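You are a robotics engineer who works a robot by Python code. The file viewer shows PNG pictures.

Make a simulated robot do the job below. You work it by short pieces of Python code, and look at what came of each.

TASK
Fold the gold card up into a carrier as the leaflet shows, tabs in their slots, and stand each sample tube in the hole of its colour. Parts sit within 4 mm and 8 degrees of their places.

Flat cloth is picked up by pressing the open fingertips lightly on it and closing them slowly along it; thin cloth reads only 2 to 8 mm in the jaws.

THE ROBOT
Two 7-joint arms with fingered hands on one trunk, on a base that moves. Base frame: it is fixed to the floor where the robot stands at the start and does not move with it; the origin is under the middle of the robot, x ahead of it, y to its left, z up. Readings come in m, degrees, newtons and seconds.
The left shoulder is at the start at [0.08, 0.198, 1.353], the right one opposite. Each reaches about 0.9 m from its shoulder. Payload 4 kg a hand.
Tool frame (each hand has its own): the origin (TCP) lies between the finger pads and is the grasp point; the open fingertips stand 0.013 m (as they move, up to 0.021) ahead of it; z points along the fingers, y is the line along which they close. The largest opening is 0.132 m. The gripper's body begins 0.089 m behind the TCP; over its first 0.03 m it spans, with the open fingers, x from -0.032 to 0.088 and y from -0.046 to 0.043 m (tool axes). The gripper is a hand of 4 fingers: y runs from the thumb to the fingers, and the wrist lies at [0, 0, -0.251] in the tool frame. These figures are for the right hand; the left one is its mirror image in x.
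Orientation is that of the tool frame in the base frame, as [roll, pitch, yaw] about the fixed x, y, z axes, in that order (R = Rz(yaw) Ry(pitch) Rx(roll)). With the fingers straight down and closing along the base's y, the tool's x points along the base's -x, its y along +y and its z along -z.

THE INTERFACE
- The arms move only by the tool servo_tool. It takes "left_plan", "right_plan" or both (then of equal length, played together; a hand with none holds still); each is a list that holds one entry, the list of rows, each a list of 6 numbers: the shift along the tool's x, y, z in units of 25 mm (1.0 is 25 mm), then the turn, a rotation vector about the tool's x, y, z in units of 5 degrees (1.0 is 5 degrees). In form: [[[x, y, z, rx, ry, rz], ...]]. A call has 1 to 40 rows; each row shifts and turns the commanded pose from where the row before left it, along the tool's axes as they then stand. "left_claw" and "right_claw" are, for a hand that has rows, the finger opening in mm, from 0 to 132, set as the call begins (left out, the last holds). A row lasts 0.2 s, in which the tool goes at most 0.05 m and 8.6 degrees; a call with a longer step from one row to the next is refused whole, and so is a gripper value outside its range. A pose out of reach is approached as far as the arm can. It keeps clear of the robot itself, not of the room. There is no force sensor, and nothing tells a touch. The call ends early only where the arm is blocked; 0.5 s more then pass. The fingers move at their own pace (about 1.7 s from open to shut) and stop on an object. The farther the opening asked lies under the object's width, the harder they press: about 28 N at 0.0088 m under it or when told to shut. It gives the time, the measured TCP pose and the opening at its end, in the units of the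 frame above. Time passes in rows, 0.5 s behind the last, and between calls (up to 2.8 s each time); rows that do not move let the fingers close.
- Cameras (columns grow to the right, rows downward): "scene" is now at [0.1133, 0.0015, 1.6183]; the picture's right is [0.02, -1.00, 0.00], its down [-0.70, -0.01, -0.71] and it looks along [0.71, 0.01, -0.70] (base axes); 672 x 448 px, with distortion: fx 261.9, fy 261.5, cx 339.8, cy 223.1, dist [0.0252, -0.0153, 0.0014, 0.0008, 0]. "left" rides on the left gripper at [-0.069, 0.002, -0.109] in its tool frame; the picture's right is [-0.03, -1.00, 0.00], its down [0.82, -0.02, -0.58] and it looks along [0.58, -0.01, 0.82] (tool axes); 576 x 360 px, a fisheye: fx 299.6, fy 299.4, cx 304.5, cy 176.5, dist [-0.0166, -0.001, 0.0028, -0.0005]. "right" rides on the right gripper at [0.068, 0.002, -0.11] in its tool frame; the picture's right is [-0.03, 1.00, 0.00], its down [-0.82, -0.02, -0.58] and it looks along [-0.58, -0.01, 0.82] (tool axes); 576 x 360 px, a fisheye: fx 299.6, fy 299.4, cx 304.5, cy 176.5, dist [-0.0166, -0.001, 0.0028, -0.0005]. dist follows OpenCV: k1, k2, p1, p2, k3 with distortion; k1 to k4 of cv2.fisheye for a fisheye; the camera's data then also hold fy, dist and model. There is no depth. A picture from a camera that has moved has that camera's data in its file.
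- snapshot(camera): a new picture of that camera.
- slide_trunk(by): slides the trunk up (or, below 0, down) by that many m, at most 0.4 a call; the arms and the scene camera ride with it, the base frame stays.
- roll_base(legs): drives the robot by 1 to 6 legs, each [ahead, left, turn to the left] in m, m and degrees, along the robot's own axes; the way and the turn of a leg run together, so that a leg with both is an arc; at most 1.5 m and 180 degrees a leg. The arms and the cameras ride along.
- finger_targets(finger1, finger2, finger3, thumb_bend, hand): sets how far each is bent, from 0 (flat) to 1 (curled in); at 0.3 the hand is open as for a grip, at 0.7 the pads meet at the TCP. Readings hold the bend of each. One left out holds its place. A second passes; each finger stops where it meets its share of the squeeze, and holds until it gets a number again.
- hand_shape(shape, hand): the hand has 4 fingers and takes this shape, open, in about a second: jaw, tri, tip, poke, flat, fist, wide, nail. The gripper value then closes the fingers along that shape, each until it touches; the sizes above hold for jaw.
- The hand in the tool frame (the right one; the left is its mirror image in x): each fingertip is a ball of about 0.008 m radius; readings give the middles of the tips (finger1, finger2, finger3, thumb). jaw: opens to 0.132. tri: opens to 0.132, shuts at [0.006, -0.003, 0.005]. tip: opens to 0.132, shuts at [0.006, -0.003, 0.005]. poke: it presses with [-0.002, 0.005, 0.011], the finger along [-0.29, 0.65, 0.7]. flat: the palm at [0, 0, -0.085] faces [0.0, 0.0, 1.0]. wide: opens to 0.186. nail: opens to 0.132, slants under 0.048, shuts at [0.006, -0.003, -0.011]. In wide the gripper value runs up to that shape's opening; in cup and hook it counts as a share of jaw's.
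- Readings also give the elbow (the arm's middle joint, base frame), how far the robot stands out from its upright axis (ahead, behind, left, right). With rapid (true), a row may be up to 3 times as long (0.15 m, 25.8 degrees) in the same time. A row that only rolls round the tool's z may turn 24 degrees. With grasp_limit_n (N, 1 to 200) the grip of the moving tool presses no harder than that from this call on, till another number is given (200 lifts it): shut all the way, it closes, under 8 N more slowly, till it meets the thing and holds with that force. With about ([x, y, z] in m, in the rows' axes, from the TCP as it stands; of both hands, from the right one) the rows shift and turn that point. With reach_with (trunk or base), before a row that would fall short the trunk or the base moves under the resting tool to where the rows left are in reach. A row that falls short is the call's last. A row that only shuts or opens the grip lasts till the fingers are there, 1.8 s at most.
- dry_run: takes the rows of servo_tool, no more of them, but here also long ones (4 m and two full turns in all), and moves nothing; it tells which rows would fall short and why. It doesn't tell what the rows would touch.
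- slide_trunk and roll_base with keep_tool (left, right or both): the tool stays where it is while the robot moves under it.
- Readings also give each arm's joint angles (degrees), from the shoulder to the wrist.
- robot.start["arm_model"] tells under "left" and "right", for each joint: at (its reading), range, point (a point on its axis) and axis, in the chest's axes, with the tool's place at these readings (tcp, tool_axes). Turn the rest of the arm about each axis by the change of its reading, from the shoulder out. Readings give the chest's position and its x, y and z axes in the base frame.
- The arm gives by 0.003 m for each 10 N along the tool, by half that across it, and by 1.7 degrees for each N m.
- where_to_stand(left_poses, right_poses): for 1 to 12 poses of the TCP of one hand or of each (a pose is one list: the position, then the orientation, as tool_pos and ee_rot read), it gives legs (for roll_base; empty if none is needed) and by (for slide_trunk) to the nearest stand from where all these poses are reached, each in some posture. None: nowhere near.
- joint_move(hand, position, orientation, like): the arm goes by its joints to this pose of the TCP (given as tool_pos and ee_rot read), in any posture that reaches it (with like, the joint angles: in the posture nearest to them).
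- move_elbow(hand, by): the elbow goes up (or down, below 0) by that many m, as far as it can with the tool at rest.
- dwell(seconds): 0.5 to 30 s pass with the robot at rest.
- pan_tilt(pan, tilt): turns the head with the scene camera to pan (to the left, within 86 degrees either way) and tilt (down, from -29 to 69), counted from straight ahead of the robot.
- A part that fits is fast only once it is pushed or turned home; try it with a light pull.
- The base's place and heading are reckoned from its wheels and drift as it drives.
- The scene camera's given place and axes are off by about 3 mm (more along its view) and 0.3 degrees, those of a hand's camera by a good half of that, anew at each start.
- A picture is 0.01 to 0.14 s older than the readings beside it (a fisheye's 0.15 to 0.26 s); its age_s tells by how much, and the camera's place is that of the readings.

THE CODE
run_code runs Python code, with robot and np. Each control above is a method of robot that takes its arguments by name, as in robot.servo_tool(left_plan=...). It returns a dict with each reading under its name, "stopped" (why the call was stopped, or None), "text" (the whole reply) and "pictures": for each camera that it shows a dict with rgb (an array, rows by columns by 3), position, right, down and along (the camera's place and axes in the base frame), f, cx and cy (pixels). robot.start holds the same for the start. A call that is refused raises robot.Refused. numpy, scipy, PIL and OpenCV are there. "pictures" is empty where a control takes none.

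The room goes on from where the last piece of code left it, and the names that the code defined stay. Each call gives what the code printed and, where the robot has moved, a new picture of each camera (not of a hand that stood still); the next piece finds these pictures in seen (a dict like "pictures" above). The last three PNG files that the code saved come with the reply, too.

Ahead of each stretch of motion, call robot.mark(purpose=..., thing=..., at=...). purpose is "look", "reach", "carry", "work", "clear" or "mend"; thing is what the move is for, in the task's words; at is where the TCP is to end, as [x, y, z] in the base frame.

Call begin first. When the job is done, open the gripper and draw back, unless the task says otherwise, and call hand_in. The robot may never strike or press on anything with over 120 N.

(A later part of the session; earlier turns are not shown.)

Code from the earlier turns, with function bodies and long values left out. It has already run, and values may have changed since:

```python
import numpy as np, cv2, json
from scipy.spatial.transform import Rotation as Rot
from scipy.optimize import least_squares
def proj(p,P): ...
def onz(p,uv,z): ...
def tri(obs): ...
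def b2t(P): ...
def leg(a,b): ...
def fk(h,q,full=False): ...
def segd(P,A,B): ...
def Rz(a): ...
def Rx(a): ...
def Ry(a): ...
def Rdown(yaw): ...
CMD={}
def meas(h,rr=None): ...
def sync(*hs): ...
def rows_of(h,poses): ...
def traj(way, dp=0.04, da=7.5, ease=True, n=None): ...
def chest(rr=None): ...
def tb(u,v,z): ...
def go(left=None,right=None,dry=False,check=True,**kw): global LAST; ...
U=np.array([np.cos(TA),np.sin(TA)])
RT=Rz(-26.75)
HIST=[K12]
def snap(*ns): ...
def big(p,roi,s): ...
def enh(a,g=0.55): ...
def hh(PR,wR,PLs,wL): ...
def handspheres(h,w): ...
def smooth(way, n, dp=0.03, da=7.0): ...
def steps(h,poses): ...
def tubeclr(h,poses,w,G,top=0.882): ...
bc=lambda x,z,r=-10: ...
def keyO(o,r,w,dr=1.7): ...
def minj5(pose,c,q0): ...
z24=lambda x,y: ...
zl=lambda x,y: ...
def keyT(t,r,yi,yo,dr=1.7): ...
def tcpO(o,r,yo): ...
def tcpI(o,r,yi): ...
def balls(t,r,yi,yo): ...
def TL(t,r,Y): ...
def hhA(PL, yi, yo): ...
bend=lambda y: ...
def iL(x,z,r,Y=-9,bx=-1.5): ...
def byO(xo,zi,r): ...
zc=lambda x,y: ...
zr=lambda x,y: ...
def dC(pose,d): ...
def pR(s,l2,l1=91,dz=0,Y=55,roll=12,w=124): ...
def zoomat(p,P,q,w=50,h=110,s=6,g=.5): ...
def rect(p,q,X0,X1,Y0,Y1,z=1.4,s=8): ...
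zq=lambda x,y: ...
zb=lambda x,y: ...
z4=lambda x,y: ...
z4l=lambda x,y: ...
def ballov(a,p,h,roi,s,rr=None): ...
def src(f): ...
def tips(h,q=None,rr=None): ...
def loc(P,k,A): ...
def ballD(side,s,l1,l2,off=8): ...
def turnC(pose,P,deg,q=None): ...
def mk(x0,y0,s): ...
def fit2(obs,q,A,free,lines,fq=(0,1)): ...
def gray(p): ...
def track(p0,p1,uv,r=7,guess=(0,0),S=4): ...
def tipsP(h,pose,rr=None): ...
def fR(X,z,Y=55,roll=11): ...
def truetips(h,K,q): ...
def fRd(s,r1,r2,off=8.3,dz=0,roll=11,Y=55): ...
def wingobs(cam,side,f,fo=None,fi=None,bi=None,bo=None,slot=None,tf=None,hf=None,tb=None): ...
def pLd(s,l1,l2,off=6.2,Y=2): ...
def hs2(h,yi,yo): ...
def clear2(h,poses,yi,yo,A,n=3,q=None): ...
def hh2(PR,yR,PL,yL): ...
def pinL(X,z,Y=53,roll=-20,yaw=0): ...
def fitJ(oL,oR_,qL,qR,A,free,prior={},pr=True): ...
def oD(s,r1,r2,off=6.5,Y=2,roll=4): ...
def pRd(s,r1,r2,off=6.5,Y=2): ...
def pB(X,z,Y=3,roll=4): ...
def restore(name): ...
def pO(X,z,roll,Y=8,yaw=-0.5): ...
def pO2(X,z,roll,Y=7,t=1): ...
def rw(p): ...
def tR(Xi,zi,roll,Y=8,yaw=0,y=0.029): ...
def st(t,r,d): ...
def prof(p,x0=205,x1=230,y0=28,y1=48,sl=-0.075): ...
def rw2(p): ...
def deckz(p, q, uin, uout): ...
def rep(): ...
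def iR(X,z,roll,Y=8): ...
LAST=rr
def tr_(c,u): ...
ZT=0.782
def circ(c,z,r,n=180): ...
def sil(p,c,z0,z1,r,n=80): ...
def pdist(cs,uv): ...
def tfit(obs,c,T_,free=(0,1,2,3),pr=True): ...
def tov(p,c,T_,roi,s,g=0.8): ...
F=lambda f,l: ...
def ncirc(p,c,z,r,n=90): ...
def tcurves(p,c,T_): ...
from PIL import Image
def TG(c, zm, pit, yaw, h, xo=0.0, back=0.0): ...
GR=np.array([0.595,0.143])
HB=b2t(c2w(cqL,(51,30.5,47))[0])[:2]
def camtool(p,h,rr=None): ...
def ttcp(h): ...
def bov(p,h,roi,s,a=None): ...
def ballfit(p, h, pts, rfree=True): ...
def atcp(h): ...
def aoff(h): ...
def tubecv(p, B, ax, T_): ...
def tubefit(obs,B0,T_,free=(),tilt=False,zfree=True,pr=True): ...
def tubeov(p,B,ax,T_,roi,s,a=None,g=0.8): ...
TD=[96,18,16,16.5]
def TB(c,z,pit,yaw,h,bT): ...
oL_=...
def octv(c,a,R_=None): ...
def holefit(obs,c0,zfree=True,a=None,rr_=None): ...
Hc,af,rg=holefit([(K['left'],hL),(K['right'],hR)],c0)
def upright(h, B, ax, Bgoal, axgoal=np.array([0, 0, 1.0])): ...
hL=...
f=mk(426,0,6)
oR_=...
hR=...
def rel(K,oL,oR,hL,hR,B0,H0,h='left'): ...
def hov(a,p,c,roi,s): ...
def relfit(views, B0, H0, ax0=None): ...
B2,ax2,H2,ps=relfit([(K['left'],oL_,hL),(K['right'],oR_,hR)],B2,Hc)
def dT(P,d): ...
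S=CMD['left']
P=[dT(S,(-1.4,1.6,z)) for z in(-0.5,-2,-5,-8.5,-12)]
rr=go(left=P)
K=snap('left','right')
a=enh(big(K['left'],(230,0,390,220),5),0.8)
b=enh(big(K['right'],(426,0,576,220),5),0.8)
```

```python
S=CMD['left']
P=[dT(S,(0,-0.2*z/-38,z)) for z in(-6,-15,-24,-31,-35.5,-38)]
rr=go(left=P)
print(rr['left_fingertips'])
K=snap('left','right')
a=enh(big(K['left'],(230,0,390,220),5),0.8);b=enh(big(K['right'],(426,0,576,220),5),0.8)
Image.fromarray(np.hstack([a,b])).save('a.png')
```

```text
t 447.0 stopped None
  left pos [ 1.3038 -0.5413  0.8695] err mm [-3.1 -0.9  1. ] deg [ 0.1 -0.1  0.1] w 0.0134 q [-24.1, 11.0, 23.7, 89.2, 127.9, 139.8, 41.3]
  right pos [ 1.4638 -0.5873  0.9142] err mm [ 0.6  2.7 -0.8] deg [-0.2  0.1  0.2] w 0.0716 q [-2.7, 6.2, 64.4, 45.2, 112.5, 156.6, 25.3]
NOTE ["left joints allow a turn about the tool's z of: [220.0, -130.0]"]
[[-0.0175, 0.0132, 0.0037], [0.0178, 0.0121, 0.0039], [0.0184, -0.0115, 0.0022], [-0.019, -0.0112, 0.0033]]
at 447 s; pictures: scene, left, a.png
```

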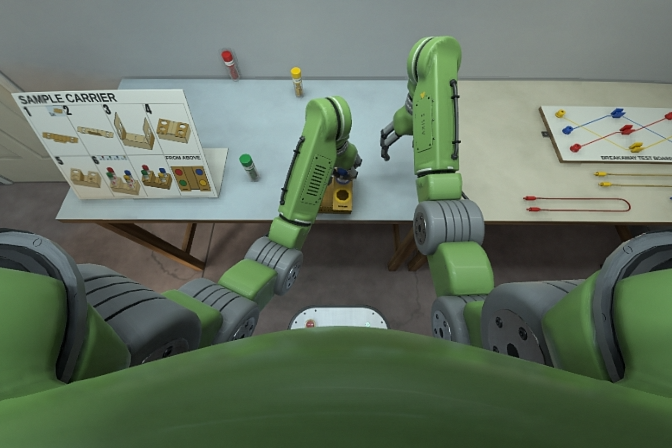

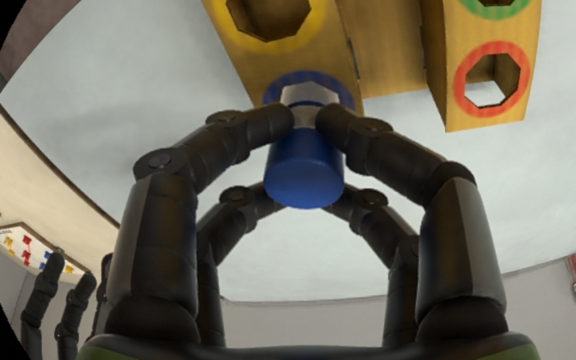

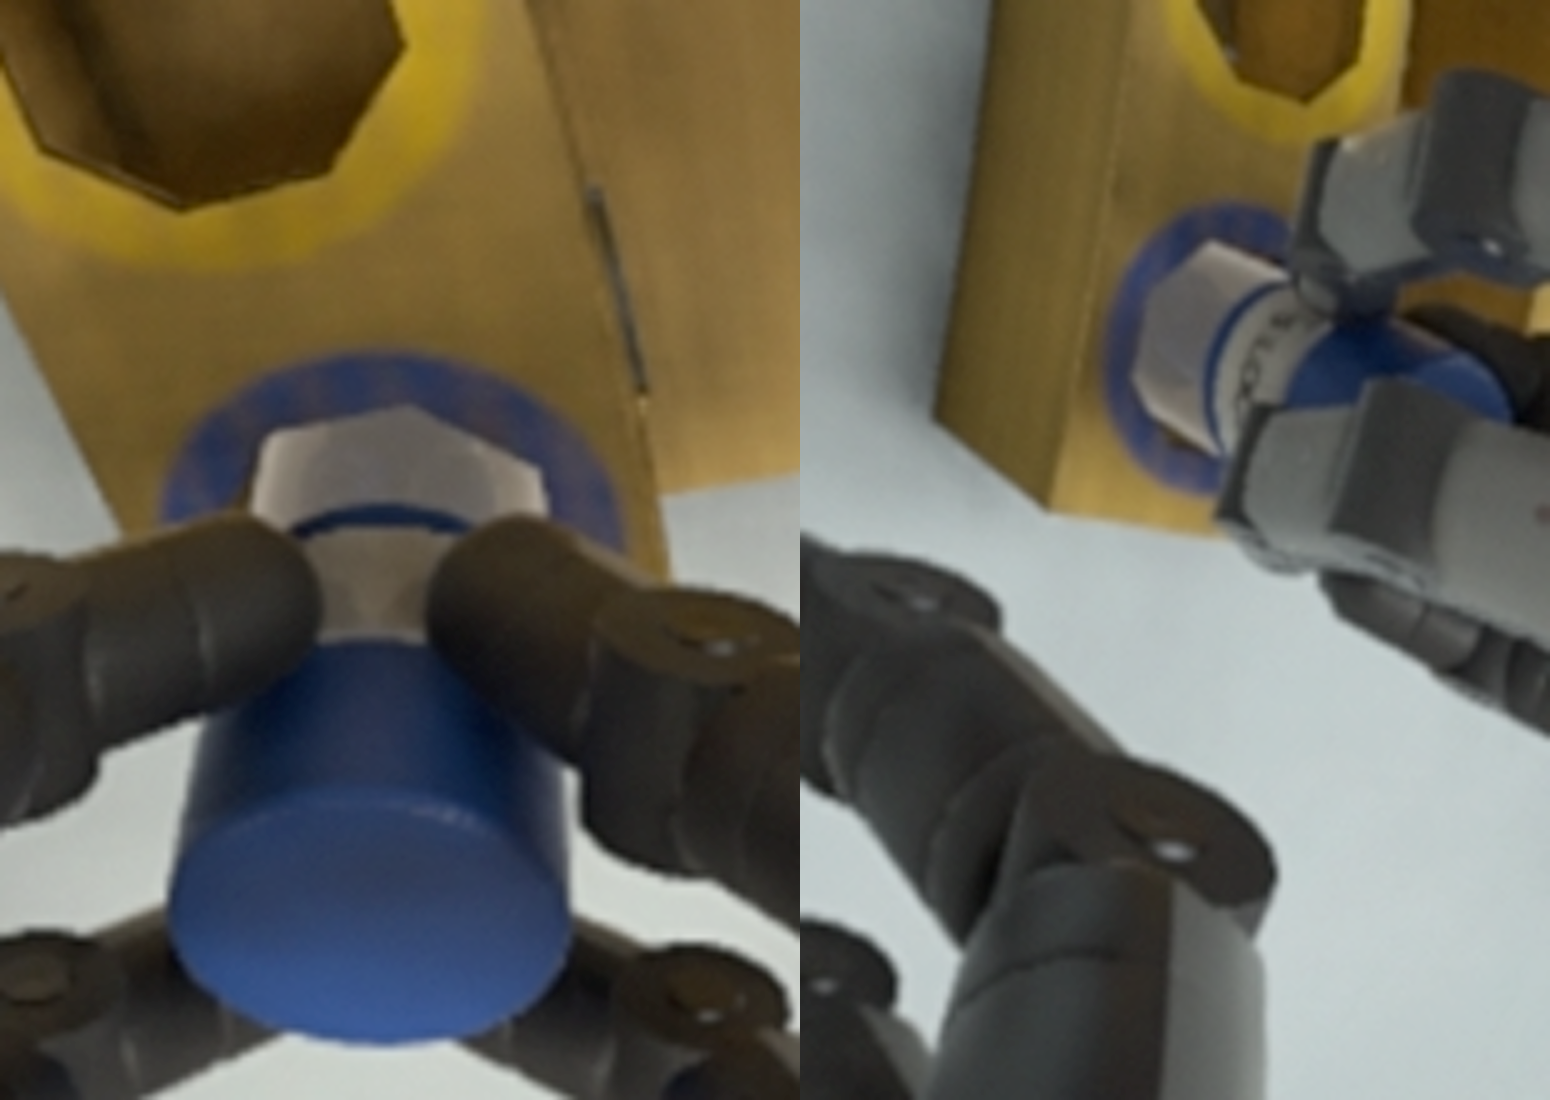

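```python
K=snap('scene');p=K['scene']
a=enh(big(p,(60,200,520,350),3),0.5).copy()
def drawpoly(a,p,P,roi,s,col=(255,0,0),closed=True):
    uv=(proj(p,P)-roi[:2]+.5)*s-.5;cv2.polylines(a,[(uv*8).round().astype(np.int32)],closed,col,1,cv2.LINE_AA,3)
roi=(60,200,520,350)
for z,col in((0.0,(255,0,0)),(0.30,(0,255,255))):
    drawpoly(a,p,[tb(0.81+x,-0.19+y,z) for x,y in((-.275,-.1),(-.275,.275),(0,.275),(.275,.275),(.275,-.1))],roi,3,col,False)
Image.fromarray(a).save('a.png')
ch,Rc=chest();print(b2t(ch))
RD=np.array([0.4665,0.587]);YE=np.array([0.716,0.506])
def relpose(P,stand,zc):
    c=b2t(chest()[0]);return (P[0]+RT@np.array([c[0]-stand[0],c[1]-stand[1],c[2]-zc]),P[1])
def TGr(c,zf,pit,dl):
    # far ball pair dl mm behind the axis at zf mm height (left hand)
    return TG((c[0],c[1]+dl/1000),zf,pit,0,'left',xo=18)
for zc in(1.33,1.36,1.39):
    gR=relpose(TGr(RD,89,35,5),(0.81,-0.19),zc);gY=relpose(TG(YE,82,30,25,'right'),(0.81,-0.19),zc)
    PLt=traj([CMD['left'],dT(CMD['left'],(-100,100,50)),gR]);PRt=traj([CMD['right'],dT(CMD['right'],(-30,100,20)),gY],n=len(PLt))
    r_=robot.dry_run(left_plan=[rows_of('left',PLt)],right_plan=[rows_of('right',PRt)]);print(zc,[l for l in r_['text'].split('\n') if 'fingertips' not in l])
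q0=LAST['left_joint angles']
for q in([0,0,0,2,0,0,0],[0,0,-10,10,0,0,0],[0,0,10,2,0,0,0]):
    _,_,pts,_=fk('left',q,True);print(pts.round(3).tolist())
T_,R_,pts,_=fk('left',q0,True);print(np.linalg.norm(np.diff(pts,axis=0),axis=1),b2t(pts@Rc.T+ch).round(3),b2t(np.array(LAST['left_elbow'])))
```

```text
[ 0.8679 -0.4153  1.2546]
1.33 ['left hand would fall short: row 12, 13 (row 12: joint 5 at its end (1 is at the shoulder); short by 0.041 m and 4.0 degrees; another posture of the arm reaches the last pose; with reach_with the robot looks for a place from which the rows are in reach)']
1.36 ['left hand would fall short: row 11, 12, 13 (row 11: joint 5 at its end (1 is at the shoulder); short by 0.02 m and 2.0 degrees; another posture of the arm reaches the last pose; with reach_with the robot looks for a place from which the rows are in reach)']
1.39 ['left hand would fall short: row 11, 12, 13, 14 (row 11: joint 5 at its end (1 is at the shoulder); short by 0.006 m and 1.0 degrees; another posture of the arm reaches the last pose; with reach_with the robot looks for a place from which the rows are in reach)']
[[0.079, 0.198, 0.1], [0.079, 0.198, 0.0], [0.079, 0.198, -0.168], [0.115, 0.198, -0.336], [0.083, 0.198, -0.434], [0.09, 0.198, -0.642], [0.092, 0.198, -0.712]]
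[[0.079, 0.198, 0.1], [0.079, 0.198, 0.0], [0.079, 0.198, -0.168], [0.085, 0.198, -0.339], [0.049, 0.198, -0.437], [0.05, 0.198, -0.644], [0.05, 0.198, -0.714]]
[[0.079, 0.198, 0.1], [0.079, 0.198, 0.0], [0.079, 0.198, -0.168], [0.144, 0.198, -0.327], [0.129, 0.198, -0.43], [0.172, 0.198, -0.633], [0.187, 0.198, -0.701]]
[0.1001 0.1679 0.1718 0.104  0.2075 0.07  ] [[ 0.67  -0.338  1.355]
 [ 0.67  -0.338  1.255]
 [ 0.683 -0.309  1.09 ]
 [ 0.733 -0.194  0.972]
 [ 0.774 -0.102  0.996]
 [ 0.843  0.056  1.112]
 [ 0.853  0.072  1.044]] [ 0.73   -0.1978  0.9738]
at 447 s; pictures: scene, a.png
```

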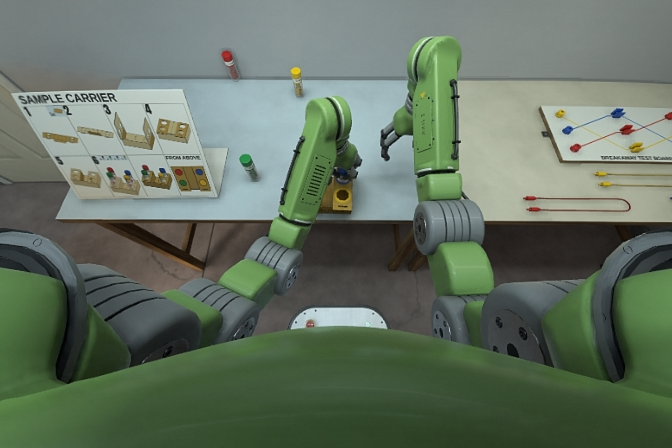

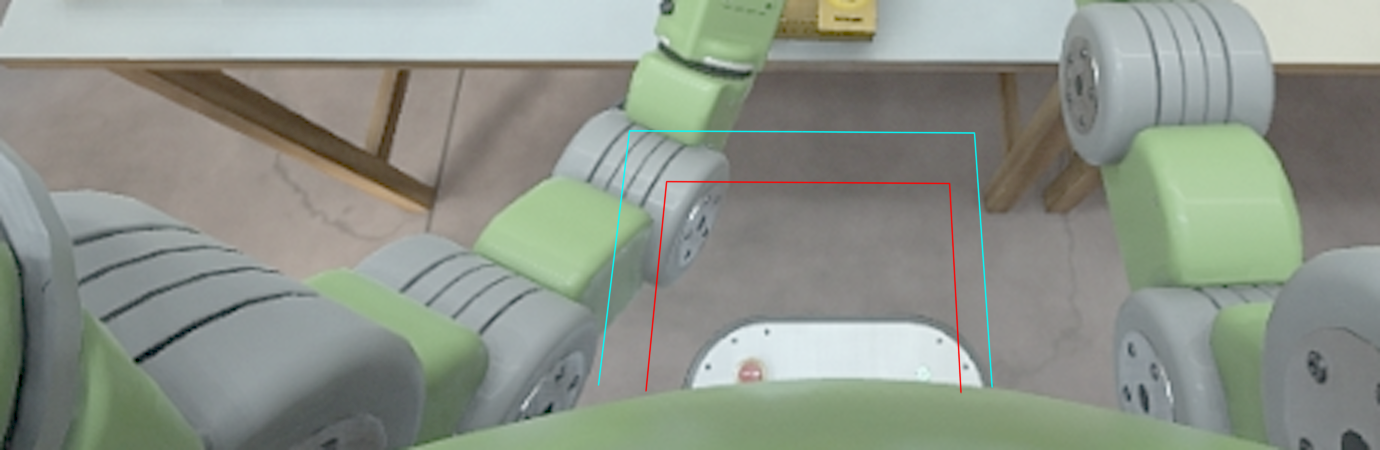

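```python
def ik3(h,T,R,q0,q3):
    def rs(x):
        q=np.r_[x[:2],q3,x[2:]];t,r=fk(h,q);return np.r_[T-t,0.25*Rot.from_matrix(R@r.T).as_rotvec()]
    f_=least_squares(rs,np.r_[q0[:2],q0[3:]],x_scale=30);x=f_.x;return np.r_[x[:2],q3,x[2:]],np.linalg.norm(f_.fun)
LB=np.array([[0.5,0.165,1.045],[0.076,0.165,1.045],[0.5,0.066,0.79]])
def lclr(pts):
    # clearance of the arm (table frame points) from the leaflet's top and right edges
    E=np.vstack([np.linspace(LB[0],LB[1],40),np.linspace(LB[0],LB[2],25)])
    el=pts[3];d=pts[5]-pts[1];n=np.array([d[1],-d[0],0]);n/=np.linalg.norm(n)
    out=[]
    for c in (pts[2],pts[3]):
        e=E-c;a_=e@n;r_=np.linalg.norm(e-a_[:,None]*n,axis=1);out.append(np.hypot(np.maximum(np.abs(a_)-0.07,0),np.maximum(r_-0.058,0)).min())
    out.append((segd(E,pts[2:5],pts[3:6])-0.062).min());return min(out)*1000
def armat(h,P,stand,zc,q3,q0):
    Rc_=RT@Rz(90);c=tb(stand[0],stand[1],zc);q,e=ik3(h,Rc_.T@(P[0]-c),Rc_.T@P[1],q0,q3);_,_,pts,_=fk(h,q,True);return q,e,b2t(pts@Rc_.T+c)
def TGr(c,zf,pit,dl,roll=0,yaw=0):
    R=RT@Rz(yaw)@Ry(roll)@Rx(pit)@Rdown(-90);return (tb(c[0],c[1]+dl/1000,ZT+zf/1000)-R@np.array([0.018,0,0.005]),R)
q0=np.array([10,50,5,45,155,80,60.])
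for us in(0.78,0.81):
  for zc in(1.27,1.33):
    for pit,roll,yaw in((20,0,0),(25,0,0),(25,0,5),(25,6,0),(30,0,0),(30,5,5),(35,10,0)):
        s=''
        for q3 in(-15,0,15):
            q,e,pts=armat('left',TGr(RD,89,pit,5,roll,yaw),(us,-0.19),zc,q3,q0)
            s+=' | q4 %3.0f q5 %4.0f q6 %4.0f ez %.3f clr %3.0f%s'%(q[3],q[4],q[5],pts[3][2],lclr(pts),'' if e<1e-3 else ' X')
        print(us,zc,pit,roll,yaw,s)
```

```text
0.78 1.27 20 0 0  | q4  45 q5  157 q6   89 ez 1.117 clr  14 | q4  36 q5  158 q6   88 ez 1.121 clr  18 | q4  21 q5  160 q6   83 ez 1.144 clr  41
0.78 1.27 25 0 0  | q4  56 q5  159 q6   89 ez 1.083 clr -17 | q4  48 q5  159 q6   88 ez 1.086 clr -15 | q4  36 q5  160 q6   85 ez 1.100 clr  -3
0.78 1.27 25 0 5  | q4  57 q5  156 q6   89 ez 1.081 clr -15 | q4  49 q5  156 q6   88 ez 1.084 clr -13 | q4  37 q5  158 q6   85 ez 1.097 clr  -3
0.78 1.27 25 6 0  | q4  58 q5  152 q6   89 ez 1.077 clr -14 | q4  50 q5  153 q6   88 ez 1.080 clr -12 | q4  38 q5  154 q6   85 ez 1.093 clr  -3
0.78 1.27 30 0 0  | q4  64 q5  161 q6   86 ez 1.058 clr -35 | q4  55 q5  161 q6   85 ez 1.061 clr -35 | q4  44 q5  163 q6   82 ez 1.072 clr -29
0.78 1.27 30 5 5  | q4  65 q5  153 q6   85 ez 1.054 clr -21 | q4  57 q5  153 q6   85 ez 1.057 clr -21 | q4  46 q5  154 q6   82 ez 1.068 clr -18
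0.78 1.27 35 10 0  | q4  71 q5  154 q6   80 ez 1.032 clr -20 | q4  63 q5  154 q6   79 ez 1.035 clr -21 | q4  53 q5  155 q6   77 ez 1.045 clr -21
0.78 1.33 20 0 0  | q4  20 q5  166 q6   66 ez 1.212 clr  97 X | q4  13 q5  166 q6   66 ez 1.213 clr  96 X | q4   5 q5  167 q6   65 ez 1.214 clr  93 X
0.78 1.33 25 0 0  | q4  42 q5  165 q6   73 ez 1.150 clr  38 | q4  33 q5  165 q6   72 ez 1.155 clr  42 | q4  15 q5  168 q6   65 ez 1.183 clr  65
0.78 1.33 25 0 5  | q4  43 q5  162 q6   73 ez 1.147 clr  36 | q4  34 q5  162 q6   72 ez 1.151 clr  40 | q4  18 q5  165 q6   66 ez 1.176 clr  60
0.78 1.33 25 6 0  | q4  45 q5  158 q6   73 ez 1.142 clr  34 | q4  36 q5  158 q6   72 ez 1.146 clr  37 | q4  21 q5  160 q6   67 ez 1.168 clr  55
0.78 1.33 30 0 0  | q4  52 q5  167 q6   71 ez 1.119 clr   5 | q4  43 q5  167 q6   71 ez 1.123 clr   8 | q4  31 q5  169 q6   67 ez 1.139 clr  20
0.78 1.33 30 5 5  | q4  54 q5  157 q6   71 ez 1.115 clr   9 | q4  45 q5  158 q6   70 ez 1.118 clr  11 | q4  33 q5  159 q6   67 ez 1.133 clr  22
0.78 1.33 35 10 0  | q4  61 q5  158 q6   66 ez 1.091 clr -11 | q4  52 q5  158 q6   65 ez 1.094 clr -10 | q4  41 q5  159 q6   63 ez 1.106 clr  -3
0.81 1.27 20 0 0  | q4  39 q5  160 q6   86 ez 1.132 clr  30 | q4  30 q5  160 q6   85 ez 1.138 clr  35 | q4   6 q5  165 q6   73 ez 1.185 clr  79
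0.81 1.27 25 0 0  | q4  52 q5  161 q6   87 ez 1.093 clr  -1 | q4  44 q5  161 q6   86 ez 1.096 clr   0 | q4  31 q5  163 q6   82 ez 1.112 clr  10
0.81 1.27 25 0 5  | q4  54 q5  158 q6   87 ez 1.090 clr   0 | q4  45 q5  159 q6   86 ez 1.093 clr   0 | q4  33 q5  160 q6   83 ez 1.108 clr   6
0.81 1.27 25 6 0  | q4  55 q5  154 q6   87 ez 1.085 clr   0 | q4  47 q5  155 q6   86 ez 1.088 clr   0 | q4  35 q5  156 q6   82 ez 1.102 clr   0
0.81 1.27 30 0 0  | q4  60 q5  163 q6   84 ez 1.066 clr -20 | q4  52 q5  164 q6   84 ez 1.069 clr -19 | q4  41 q5  165 q6   81 ez 1.082 clr -13
0.81 1.27 30 5 5  | q4  63 q5  155 q6   84 ez 1.060 clr  -6 | q4  54 q5  155 q6   83 ez 1.063 clr  -6 | q4  43 q5  156 q6   80 ez 1.075 clr  -2
0.81 1.27 35 10 0  | q4  69 q5  156 q6   78 ez 1.037 clr  -7 | q4  61 q5  157 q6   78 ez 1.040 clr  -7 | q4  51 q5  157 q6   75 ez 1.050 clr  -7
0.81 1.33 20 0 0  | q4  20 q5  168 q6   66 ez 1.213 clr  97 X | q4  13 q5  168 q6   66 ez 1.213 clr  96 X | q4   5 q5  168 q6   64 ez 1.214 clr  93 X
0.81 1.33 25 0 0  | q4  35 q5  168 q6   69 ez 1.168 clr  56 | q4  25 q5  168 q6   68 ez 1.175 clr  61 | q4   5 q5  172 q6   59 ez 1.209 clr  85 X
0.81 1.33 25 0 5  | q4  38 q5  165 q6   70 ez 1.161 clr  52 | q4  28 q5  165 q6   69 ez 1.167 clr  57 | q4   5 q5  169 q6   59 ez 1.209 clr  87 X
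0.81 1.33 25 6 0  | q4  41 q5  160 q6   71 ez 1.154 clr  49 | q4  31 q5  161 q6   69 ez 1.159 clr  52 | q4  11 q5  163 q6   61 ez 1.194 clr  78
0.81 1.33 30 0 0  | q4  48 q5  169 q6   69 ez 1.130 clr  19 | q4  39 q5  170 q6   69 ez 1.134 clr  22 | q4  25 q5  171 q6   64 ez 1.154 clr  36
0.81 1.33 30 5 5  | q4  51 q5  160 q6   69 ez 1.123 clr  22 | q4  42 q5  160 q6   69 ez 1.126 clr  24 | q4  29 q5  161 q6   65 ez 1.143 clr  35
0.81 1.33 35 10 0  | q4  58 q5  161 q6   64 ez 1.097 clr   2 | q4  50 q5  161 q6   64 ez 1.100 clr   4 | q4  38 q5  162 q6   61 ez 1.113 clr  10
at 447 s; pictures: none, as the robot has not moved
```

```python
ST=(0.81,-0.19)
def L_(du,dv,dz,pit,roll,yaw=0): return TGr((RD[0]+du/1000,RD[1]),89+dz,pit,5+dv,roll,yaw)
way=[L_(70,-50,55,20,4),L_(30,-47,40,20,6),L_(0,-40,25,21,7),L_(0,-20,10,23,7),L_(0,0,0,25,7)]
for zc in(1.36,1.33,1.31):
    for P in way:
        s=''
        for q3 in(0,15,30):
            q,e,pts=armat('left',P,ST,zc,q3,q0)
            s+=' | q4 %3.0f q5 %4.0f el %s clr %3.0f%s'%(q[3],q[4],pts[3].round(3),lclr(pts),'' if e<1e-3 else ' X')
        print(zc,s)
q0r=np.array([-20,50,30,30,150,90,60.])
for zc in(1.36,1.33):
  for back,dz in((45,30),(0,0)):
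    P=dT(TG(YE,83,25,22,'right',back=back),(0,0,dz));s=''
    for q3 in(0,15,30):
        q,e,pts=armat('right',P,ST,zc,q3,q0r);s+=' | q4 %3.0f q5 %4.0f el %s%s'%(q[3],q[4],pts[3].round(3),'' if e<1e-3 else ' X')
    print(zc,back,s)
```

```text
1.36  | q4  62 q5  148 el [0.586 0.134 1.129] clr  37 | q4  51 q5  149 el [0.586 0.133 1.139] clr  47 | q4  38 q5  151 el [0.586 0.132 1.159] clr  64
1.36  | q4  56 q5  150 el [0.571 0.137 1.135] clr  40 | q4  45 q5  151 el [0.571 0.137 1.147] clr  49 | q4  30 q5  153 el [0.571 0.138 1.169] clr  63
1.36  | q4  49 q5  153 el [0.558 0.143 1.145] clr  39 | q4  37 q5  154 el [0.558 0.144 1.158] clr  48 | q4  20 q5  157 el [0.557 0.149 1.187] clr  67
1.36  | q4  37 q5  158 el [0.556 0.16  1.167] clr  55 | q4  21 q5  159 el [0.555 0.165 1.189] clr  70 | q4  -2 q5  163 el [0.553 0.173 1.233] clr  95 X
1.36  | q4  13 q5  164 el [0.551 0.19  1.221] clr  95 X | q4   5 q5  164 el [0.552 0.183 1.223] clr  92 X | q4  -2 q5  165 el [0.555 0.17  1.226] clr  87 X
1.33  | q4  66 q5  145 el [0.585 0.137 1.103] clr  16 | q4  56 q5  146 el [0.586 0.136 1.113] clr  23 | q4  43 q5  148 el [0.586 0.133 1.13 ] clr  39
1.33  | q4  61 q5  147 el [0.571 0.139 1.108] clr  15 | q4  50 q5  148 el [0.571 0.138 1.118] clr  24 | q4  37 q5  150 el [0.571 0.137 1.138] clr  43
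1.33  | q4  55 q5  150 el [0.559 0.143 1.115] clr  19 | q4  44 q5  152 el [0.559 0.143 1.126] clr  27 | q4  29 q5  154 el [0.558 0.144 1.15 ] clr  42
1.33  | q4  45 q5  155 el [0.557 0.155 1.13 ] clr  30 | q4  32 q5  156 el [0.557 0.157 1.146] clr  41 | q4  12 q5  159 el [0.555 0.164 1.183] clr  66
1.33  | q4  32 q5  159 el [0.554 0.173 1.157] clr  52 | q4  13 q5  162 el [0.552 0.181 1.189] clr  75 | q4  -2 q5  164 el [0.553 0.176 1.211] clr  83 X
1.31  | q4  68 q5  143 el [0.585 0.141 1.087] clr  12 | q4  58 q5  144 el [0.585 0.139 1.096] clr  13 | q4  45 q5  146 el [0.586 0.136 1.113] clr  24
1.31  | q4  63 q5  145 el [0.57  0.142 1.091] clr   0 | q4  53 q5  146 el [0.571 0.14  1.101] clr   8 | q4  40 q5  148 el [0.571 0.138 1.119] clr  25
1.31  | q4  58 q5  149 el [0.558 0.144 1.096] clr   3 | q4  47 q5  150 el [0.558 0.143 1.107] clr  12 | q4  33 q5  152 el [0.559 0.143 1.129] clr  28
1.31  | q4  49 q5  153 el [0.557 0.155 1.109] clr  10 | q4  37 q5  154 el [0.557 0.155 1.123] clr  23 | q4  20 q5  157 el [0.556 0.158 1.152] clr  45
1.31  | q4  38 q5  157 el [0.555 0.168 1.13 ] clr  27 | q4  24 q5  159 el [0.554 0.171 1.15 ] clr  46 | q4  -2 q5  163 el [0.553 0.18  1.2  ] clr  80 X
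1.36 45  | q4  62 q5  150 el [0.898 0.114 1.133] | q4  51 q5  151 el [0.898 0.113 1.144] | q4  37 q5  153 el [0.899 0.112 1.163]
1.36 0  | q4  36 q5  159 el [0.888 0.136 1.163] | q4  21 q5  160 el [0.885 0.141 1.186] | q4  -2 q5  164 el [0.882 0.148 1.227] X
1.33 45  | q4  65 q5  148 el [0.896 0.117 1.108] | q4  55 q5  149 el [0.897 0.116 1.117] | q4  42 q5  150 el [0.898 0.113 1.135]
1.33 0  | q4  45 q5  156 el [0.89  0.13  1.125] | q4  32 q5  157 el [0.889 0.132 1.141] | q4  11 q5  160 el [0.886 0.139 1.178]
at 447 s; pictures: none, as the robot has not moved
```

```python
robot.mark(purpose='clear',thing='blue sample tube',at=[float(x) for x in CMD['left'][0]+np.array([0,0,0.11])])
rr=go(left=[CMD['left']]*2,left_claw=60)
print(rr['left_fingertips'])
assert min(abs(t[1]) for t in rr['left_fingertips'])>0.03
rr=robot.slide_trunk(by=0.11);LAST=rr;sync();print(rr['text'])
K=snap()
Image.fromarray(big(K['left'],(0,0,576,360),2)).save('l.png')
```

```text
t 448.5 stopped None
  left pos [ 1.3046 -0.5403  0.867 ] err mm [-2.3  0.1 -1.5] deg [ 0.1  0.1 -0.1] w 0.0601 q [-24.2, 11.1, 23.5, 89.1, 128.0, 139.6, 41.5]
  right pos [ 1.4639 -0.5871  0.9141] err mm [ 0.7  2.9 -0.9] deg [-0.2  0.1  0.2] w 0.0716 q [-2.7, 6.2, 64.5, 45.2, 112.4, 156.6, 25.3]
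NOTE ["left joints allow a turn about the tool's z of: [220.0, -130.0]"]
[[-0.0184, 0.0378, 0.0051], [0.0177, 0.0381, 0.0048], [0.0177, -0.0374, 0.0054], [-0.018, -0.0381, 0.0053]]
time_s: 450.3
left_tool_pos: [1.3037, -0.5407, 0.9766]
left_ee_rot: [177.3, -14.5, 44.1]
left_width: 0.0602
left_shape: wide
left_bend: [0.52, 0.52, 0.52, 0.51]
left_fingertips: [[-0.0184, 0.0378, 0.0051], [0.0177, 0.0381, 0.0048], [0.0177, -0.0374, 0.0054], [-0.018, -0.0381, 0.0053]]
left_joint angles: [-24.1, 10.0, 25.9, 87.6, 127.9, 139.7, 41.4]
left_elbow: [1.037, -0.7519, 1.0826]
right_tool_pos: [1.4642, -0.5875, 1.0246]
right_ee_rot: [-180.0, -0.2, -116.5]
right_width: 0.0716
right_shape: jaw
right_bend: [0.48, 0.48, 0.48, 0.48]
right_fingertips: [[0.0179, 0.0439, 0.0049], [-0.0179, 0.044, 0.0049], [-0.0172, -0.0442, 0.005], [0.0185, -0.0444, 0.0053]]
right_joint angles: [-2.8, 6.2, 65.3, 44.4, 112.4, 156.7, 25.3]
right_elbow: [1.3456, -0.853, 1.1767]
trunk travel left (down, up): [-0.772, 0.068]
robot x, y, heading: [1.0571, -1.0094, 63.7]
stands out: [0.621, 0.275, 0.287, 0.275]
chest position: [1.0584, -1.0084, 1.362]
chest axes: [[0.4452, 0.8954, -0.0027], [-0.8954, 0.4452, 0.0004], [0.0016, 0.0022, 1.0]]
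head pan, tilt: [0.0, 66.1]
at 450 s; pictures: scene, right, left, l.png
```

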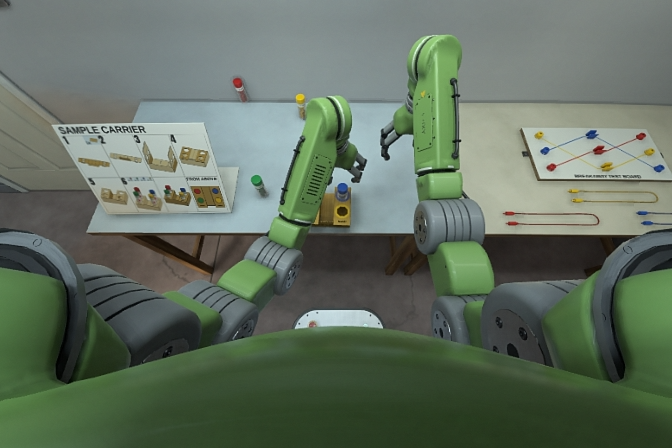

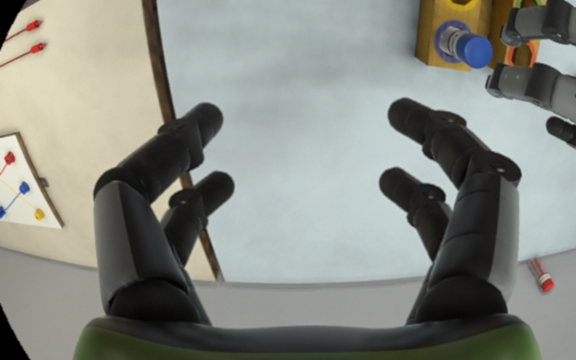

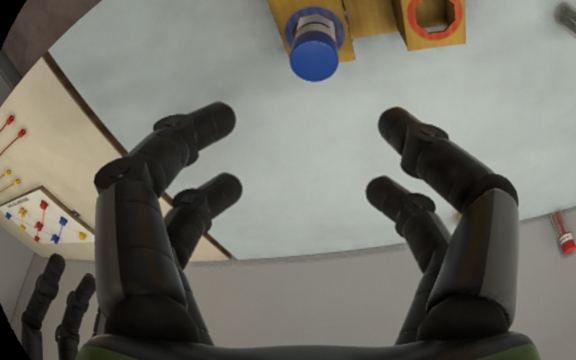

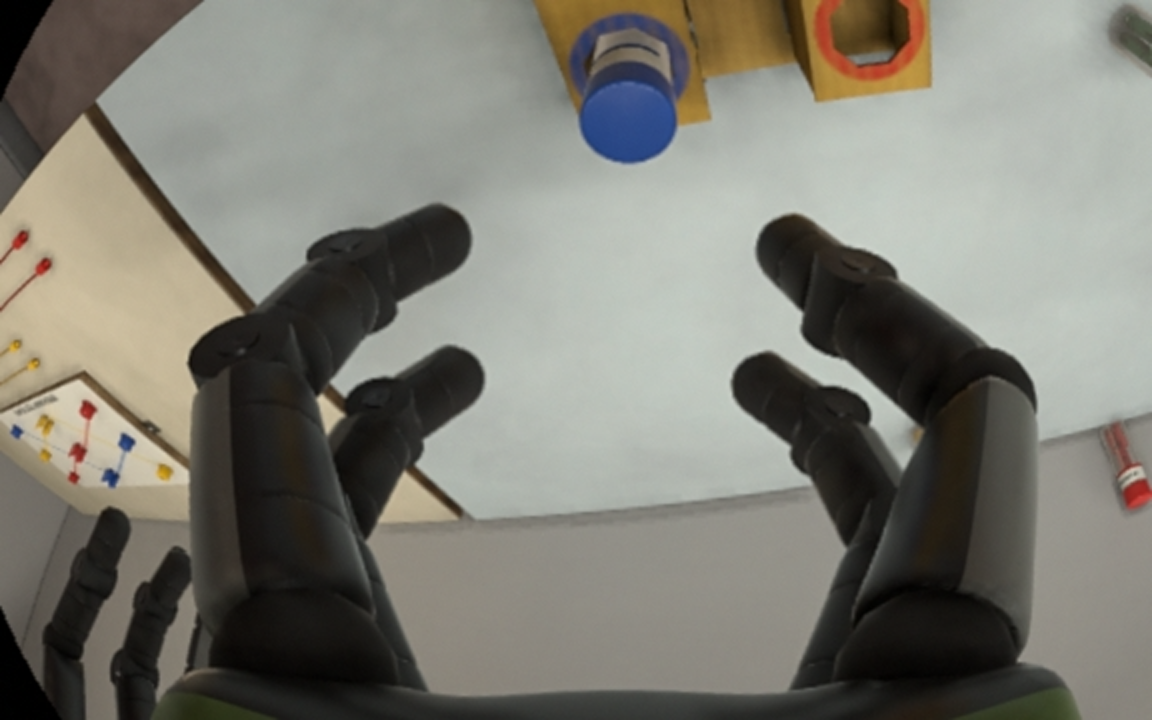

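```python
pA=HIST[-2]['scene'];pB=K['scene']
Image.fromarray(np.hstack([enh(big(pA,(165,80,245,210),8),0.9),enh(big(pB,(180,105,260,235),8),0.9)])).save('a.png')
print(proj(pA,[tb(*LB[0]),tb(*LB[2])]),proj(pB,[tb(*LB[0]),tb(*LB[2])]))
def stand(rr=None):
    x=(rr or LAST)['robot x, y, heading'];s=b2t(np.array([x[0],x[1],0]));return np.array([s[0],s[1],x[2]-np.degrees(np.arctan2(U[1],U[0]))])
S0=stand();print(S0)
def relp(P,ST=ST): return dT(P,((S0[0]-ST[0])*1000,(S0[1]-ST[1])*1000,0))
preL=relp(L_(70,-50,55,20,4));preR=relp(dT(TG(YE,83,25,22,'right',back=45),(0,0,25)))
PL_=smooth([CMD['left'],dT((preL[0],RT@Rz(-5)@Rx(18)@Rdown(-90)),(90,-40,35)),preL],12,dp=0.035)
PR_=smooth([CMD['right'],dT((preR[0],RT@Rz(15)@Rx(16)@Rdown(90)),(100,-15,45)),preR],12,dp=0.035)
steps('left',PL_);steps('right',PR_);hh(PR_,72,PL_,60)
tubeclr('left',PL_,60,GR);tubeclr('left',PL_,60,HB);tubeclr('right',PR_,72,HB)
def handleaf(h,poses,w,off=(0,0)):
    S_,nm=handspheres(h,w);E=np.vstack([np.linspace(LB[0],LB[1],40),np.linspace(LB[0],LB[2],25)]);out=[]
    for T,R in poses:
        p=b2t(T+S_[:,:3]/1000@R.T);d=np.linalg.norm(p[:,None]-E[None],axis=2).min(1)*1000-S_[:,3];out.append('%s %.0f'%(nm[d.argmin()],d.min()))
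    print(out)
handleaf('left',PL_,60)
go(left=PL_,right=PR_,dry=True)
```

```text
[[179.2966 102.7955]
 [218.1019 195.807 ]] [[201.5438 135.8065]
 [231.2315 211.3943]]
[ 0.8662 -0.4173 90.45  ]
left mm [17, 33, 32, 32, 31, 31, 31, 30, 30, 31, 32, 16] deg [1.0, 2.0, 2.0, 2.0, 2.0, 2.0, 2.0, 2.0, 2.0, 2.0, 2.0, 1.0]
right mm [15, 30, 29, 28, 28, 27, 26, 26, 27, 28, 29, 14] deg [1.6, 3.1, 3.1, 3.1, 3.1, 3.1, 3.1, 3.0, 2.9, 2.9, 2.9, 1.4]
0:f1.4/f2.8 57 | 1:f1.4/f2.8 57 | 2:f1.4/f2.8 59 | 3:f1.5/f2.8 61 | 4:f2.5/f2.8 61 | 5:f2.5/f2.8 61 | 6:f2.5/f2.8 62 | 7:f2.5/f2.8 65 | 8:f2.5/f2.8 68 | 9:f2.4/f1.8 69 | 10:f2.4/f1.8 69 | 11:f2.4/f1.8 70
['th.2 219', 'th.1 196', 'th.0 174', 'th.0 154', 'th.0 137', 'th.0 123', 'th.0 113', 'th.0 109', 'th.0 108', 'th.0 111', 'cam 109', 'cam 103']
['f1.0 79', 'f1.0 78', 'f1.0 78', 'f1.0 89', 'f1.0 107', 'f1.0 129', 'f1.0 153', 'f1.3 179', 'f1.4 202', 'f1.6 225', 'f1.8 246', 'f1.8 257']
['f1.0 159', 'f1.0 147', 'f1.0 136', 'f1.0 127', 'f1.0 121', 'f1.0 118', 'f1.0 118', 'f1.0 121', 'f1.0 126', 'cam 128', 'cam 115', 'cam 110']
['th.8 299', 'th.8 274', 'th.8 249', 'th.8 225', 'th.8 202', 'th.8 181', 'th.8 162', 'palm 141', 'palm 122', 'palm 103', 'palm 88', 'palm 82']
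every row is in reach
left fingertips at the last pose, as now bent (base frame): [[1.16, -0.28, 0.911], [1.176, -0.25, 0.923], [1.108, -0.216, 0.928], [1.092, -0.246, 0.916]]
right fingertips at the last pose, as now bent (base frame): [[1.238, -0.377, 0.925], [1.241, -0.344, 0.94], [1.329, -0.352, 0.94], [1.326, -0.384, 0.924]]
at 450 s; pictures: scene, a.png
```

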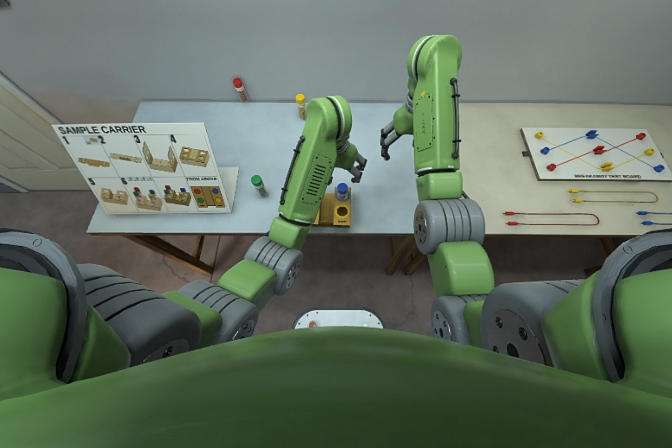

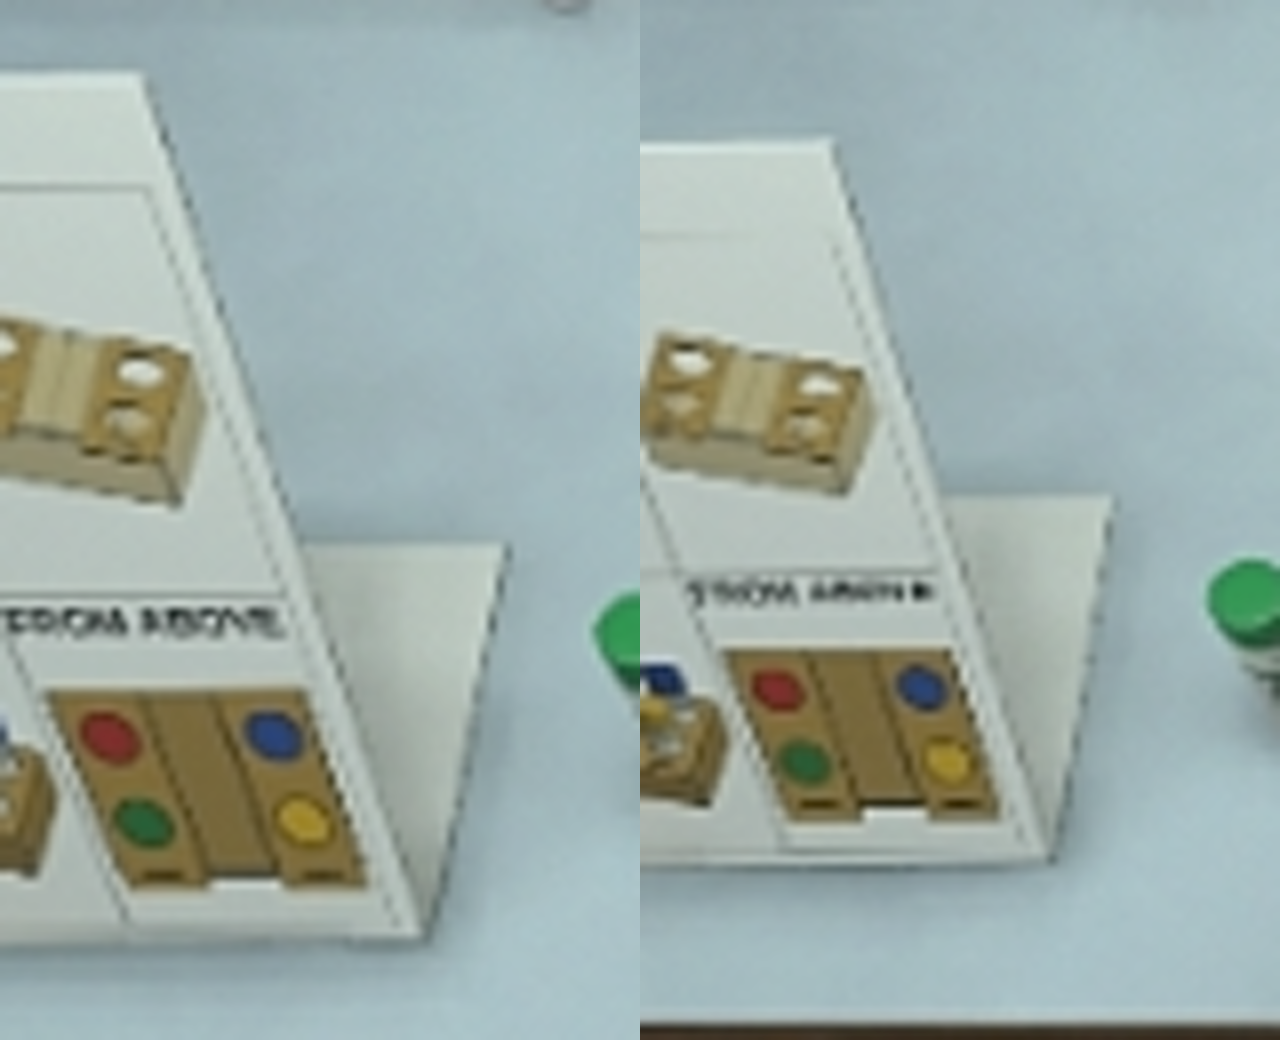

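```python
fa=mk(165,80,8);fb=mk(180,105,8)
for nm_,a_,b_ in(('top',(145,73),(832-640,140)),('foot front',(428,937),(1052-640,862)),('foot back',(512,543),(1116-640,495))):
    X,e=tri([(pA,np.array(fa(*a_))),(pB,np.array(fb(*b_)))]);print(nm_,b2t(X).round(3),e)
    if nm_!='top': print('   on table',b2t(onz(pA,np.array(fa(*a_)),0.784)).round(3),b2t(onz(pB,np.array(fb(*b_)),0.784)).round(3))
for z in(1.0,1.03,1.045,1.06,1.08,1.1): print(z,b2t(onz(pA,np.array(fa(145,73)),z)).round(3),b2t(onz(pB,np.array(fb(192,140)),z)).round(3))
Image.fromarray(enh(big(pB,(40,105,260,235),6),0.9)).save('a.png')
```

```text
top [0.488 0.223 1.035] [array([ 0.1, -0. ]), array([-0.,  0.])]
foot front [0.5   0.063 0.79 ] [array([-0.1,  0.1]), array([ 0.1, -0.1])]
   on table [[0.497 0.066 0.784]] [[0.497 0.065 0.784]]
foot back [0.49  0.264 0.771] [array([-0.2,  0.1]), array([ 0.2, -0.1])]
   on table [[0.497 0.254 0.784]] [[0.495 0.255 0.784]]
1.0 [[0.459 0.265 1.   ]] [[0.465 0.257 1.   ]]
1.03 [[0.484 0.228 1.03 ]] [[0.485 0.228 1.03 ]]
1.045 [[0.497 0.21  1.045]] [[0.495 0.213 1.045]]
1.06 [[0.509 0.192 1.06 ]] [[0.505 0.198 1.06 ]]
1.08 [[0.526 0.168 1.08 ]] [[0.519 0.179 1.08 ]]
1.1 [[0.543 0.144 1.1  ]] [[0.532 0.159 1.1  ]]
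at 450 s; pictures: a.png
```

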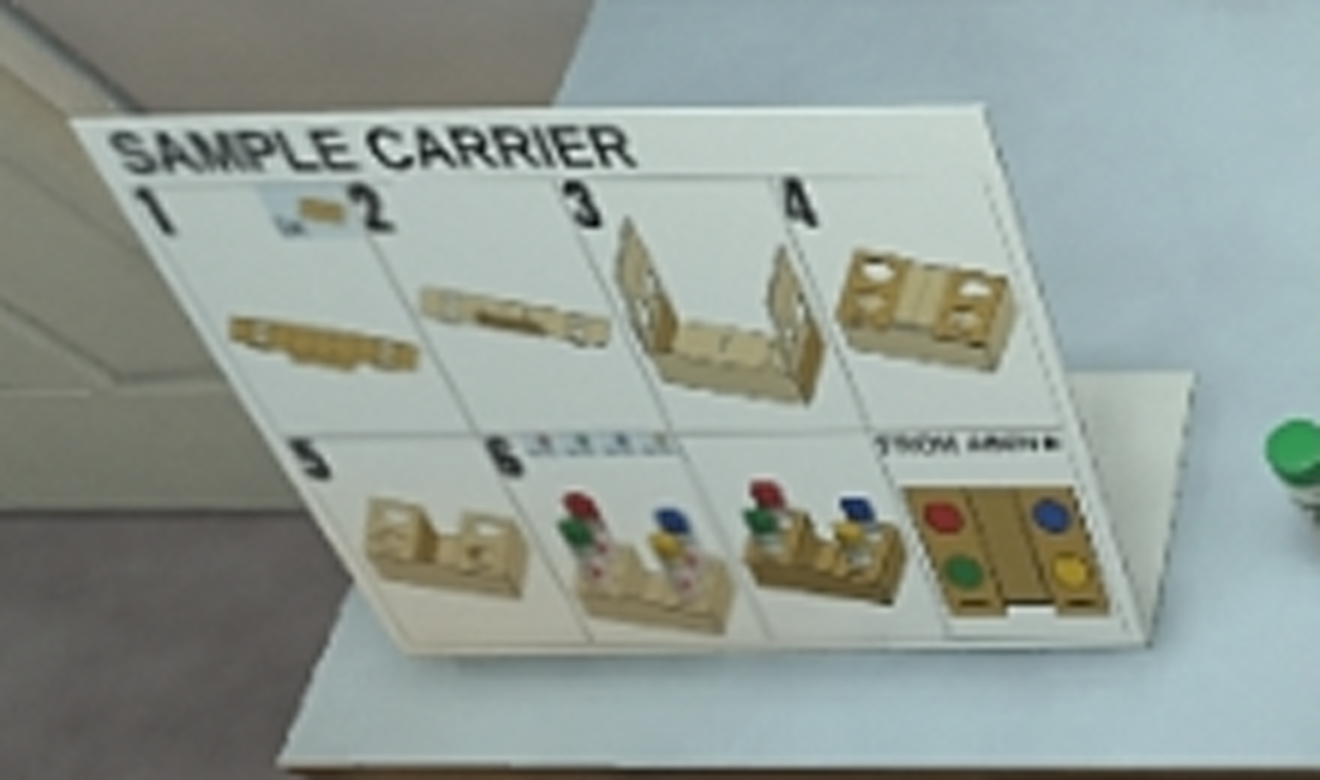

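```python
LB=np.array([[0.497,0.212,1.047],[0.076,0.212,1.047],[0.498,0.066,0.79]])
handleaf('left',PL_,60)
for zc in(1.36,1.33):
    for P in way:
        s=''
        for q3 in(0,15,30):
            q,e,pts=armat('left',P,ST,zc,q3,q0)
            s+=' | q4 %3.0f clr %3.0f%s'%(q[3],lclr(pts),'' if e<1e-3 else ' X')
        print(zc,s)
robot.mark(purpose='reach',thing='red and yellow sample tubes',at=[float(x) for x in L_(0,0,0,25,7)[0]])
rr=go(left=PL_,right=PR_,left_claw=64,right_claw=72)
print(b2t(np.array(rr['left_elbow'])),b2t(np.array(rr['right_elbow'])),rr['chest position'],rr['stands out'])
```

```text
['th.8 307', 'th.8 281', 'th.8 254', 'th.8 228', 'th.8 203', 'th.8 179', 'th.8 155', 'th.8 133', 'th.8 115', 'palm 93', 'palm 71', 'palm 61']
1.36  | q4  62 clr  44 | q4  51 clr  48 | q4  38 clr  57
1.36  | q4  56 clr  30 | q4  45 clr  36 | q4  30 clr  47
1.36  | q4  49 clr  22 | q4  37 clr  30 | q4  20 clr  47
1.36  | q4  37 clr  34 | q4  21 clr  46 | q4  -2 clr  73 X
1.36  | q4  13 clr  68 X | q4   5 clr  67 X | q4  -2 clr  65 X
1.33  | q4  66 clr  33 | q4  56 clr  37 | q4  43 clr  44
1.33  | q4  61 clr  17 | q4  50 clr  22 | q4  37 clr  31
1.33  | q4  55 clr   6 | q4  44 clr  12 | q4  29 clr  25
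1.33  | q4  45 clr  13 | q4  32 clr  22 | q4  12 clr  43
1.33  | q4  32 clr  30 | q4  13 clr  49 | q4  -2 clr  58 X
t 453.9 stopped None
  left pos [ 1.1318 -0.2483  0.9241] err mm [-2.1  0.9 -0.4] deg [ 0.1  0.  -0.1] w 0.0636 q [6.1, 37.3, 6.2, 58.9, 148.3, 98.5, 52.7]
  right pos [ 1.283  -0.3655  0.9353] err mm [-1.7  1.1 -0. ] deg [0.1 0.2 0. ] w 0.0716 q [-26.0, 33.1, 18.4, 49.2, 151.7, 90.0, 67.7]
NOTE ["left joints allow a turn about the tool's z of: [230.0, -120.0]", "right joints allow a turn about the tool's z of: [100.0, -240.0]"]
[ 0.6396 -0.0956  1.1327] [ 0.9542 -0.1184  1.1461] [1.0586, -1.0052, 1.3639] [0.747, 0.275, 0.342, 0.287]
at 454 s; pictures: scene, right, left
```

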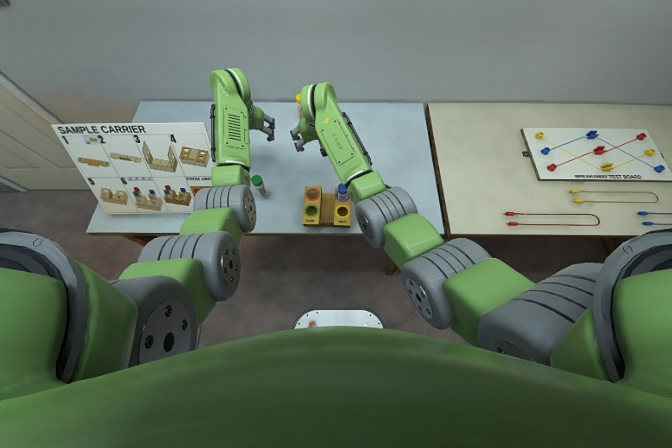

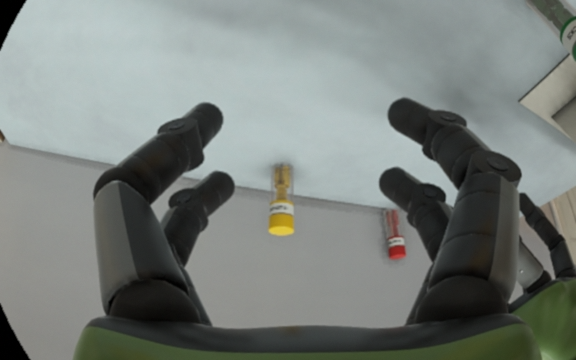

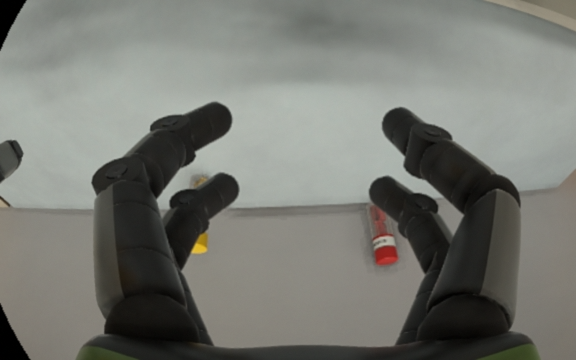

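```python
rr=robot.move_elbow(hand='left',by=0.025);LAST=rr;print(rr['stopped'],rr['left_joint angles'],b2t(np.array(rr['left_elbow'])),rr['left_tool_pos'],rr['chest position'])
assert np.linalg.norm(meas('left')[0]-CMD['left'][0])<0.01
S0=stand();lg=leg(S0,(0.815,-0.19,S0[2]));print(lg)
ch,Rc=chest();_,_,pts,_=fk('left',rr['left_joint angles'],True);pts=b2t(pts@Rc.T+ch)
d=np.array([0.815-S0[0],-0.19-S0[1],0])
print([round(lclr(pts+d*s)) for s in np.linspace(0,1,6)])
handleaf('left',[dT(CMD['left'],d*s*1000) for s in np.linspace(0,1,6)],64)
tubeclr('right',[dT(CMD['right'],d*s*1000) for s in np.linspace(0,1,6)],72,YE)
print(b2t(CMD['left'][0])+d,b2t(CMD['right'][0])+d)
```

```text
None [6.1, 34.2, 13.3, 51.2, 150.5, 93.4, 54.9] [ 0.6402 -0.0981  1.1534] [1.1319, -0.2482, 0.9239] [1.0579, -1.0066, 1.3774]
[0.22770210346681416, 0.04937347749514793, 0.0]
[96, 87, 79, 70, 62, 56]
['palm 61', 'palm 76', 'cam 96', 'cam 122', 'cam 157', 'cam 196']
['f3.0 217', 'f3.0 173', 'f3.0 132', 'f3.0 94', 'f3.0 66', 'f1.0 47']
[0.5414 0.5234 0.9245] [0.7289 0.4864 0.9353]
at 455 s; pictures: scene
```

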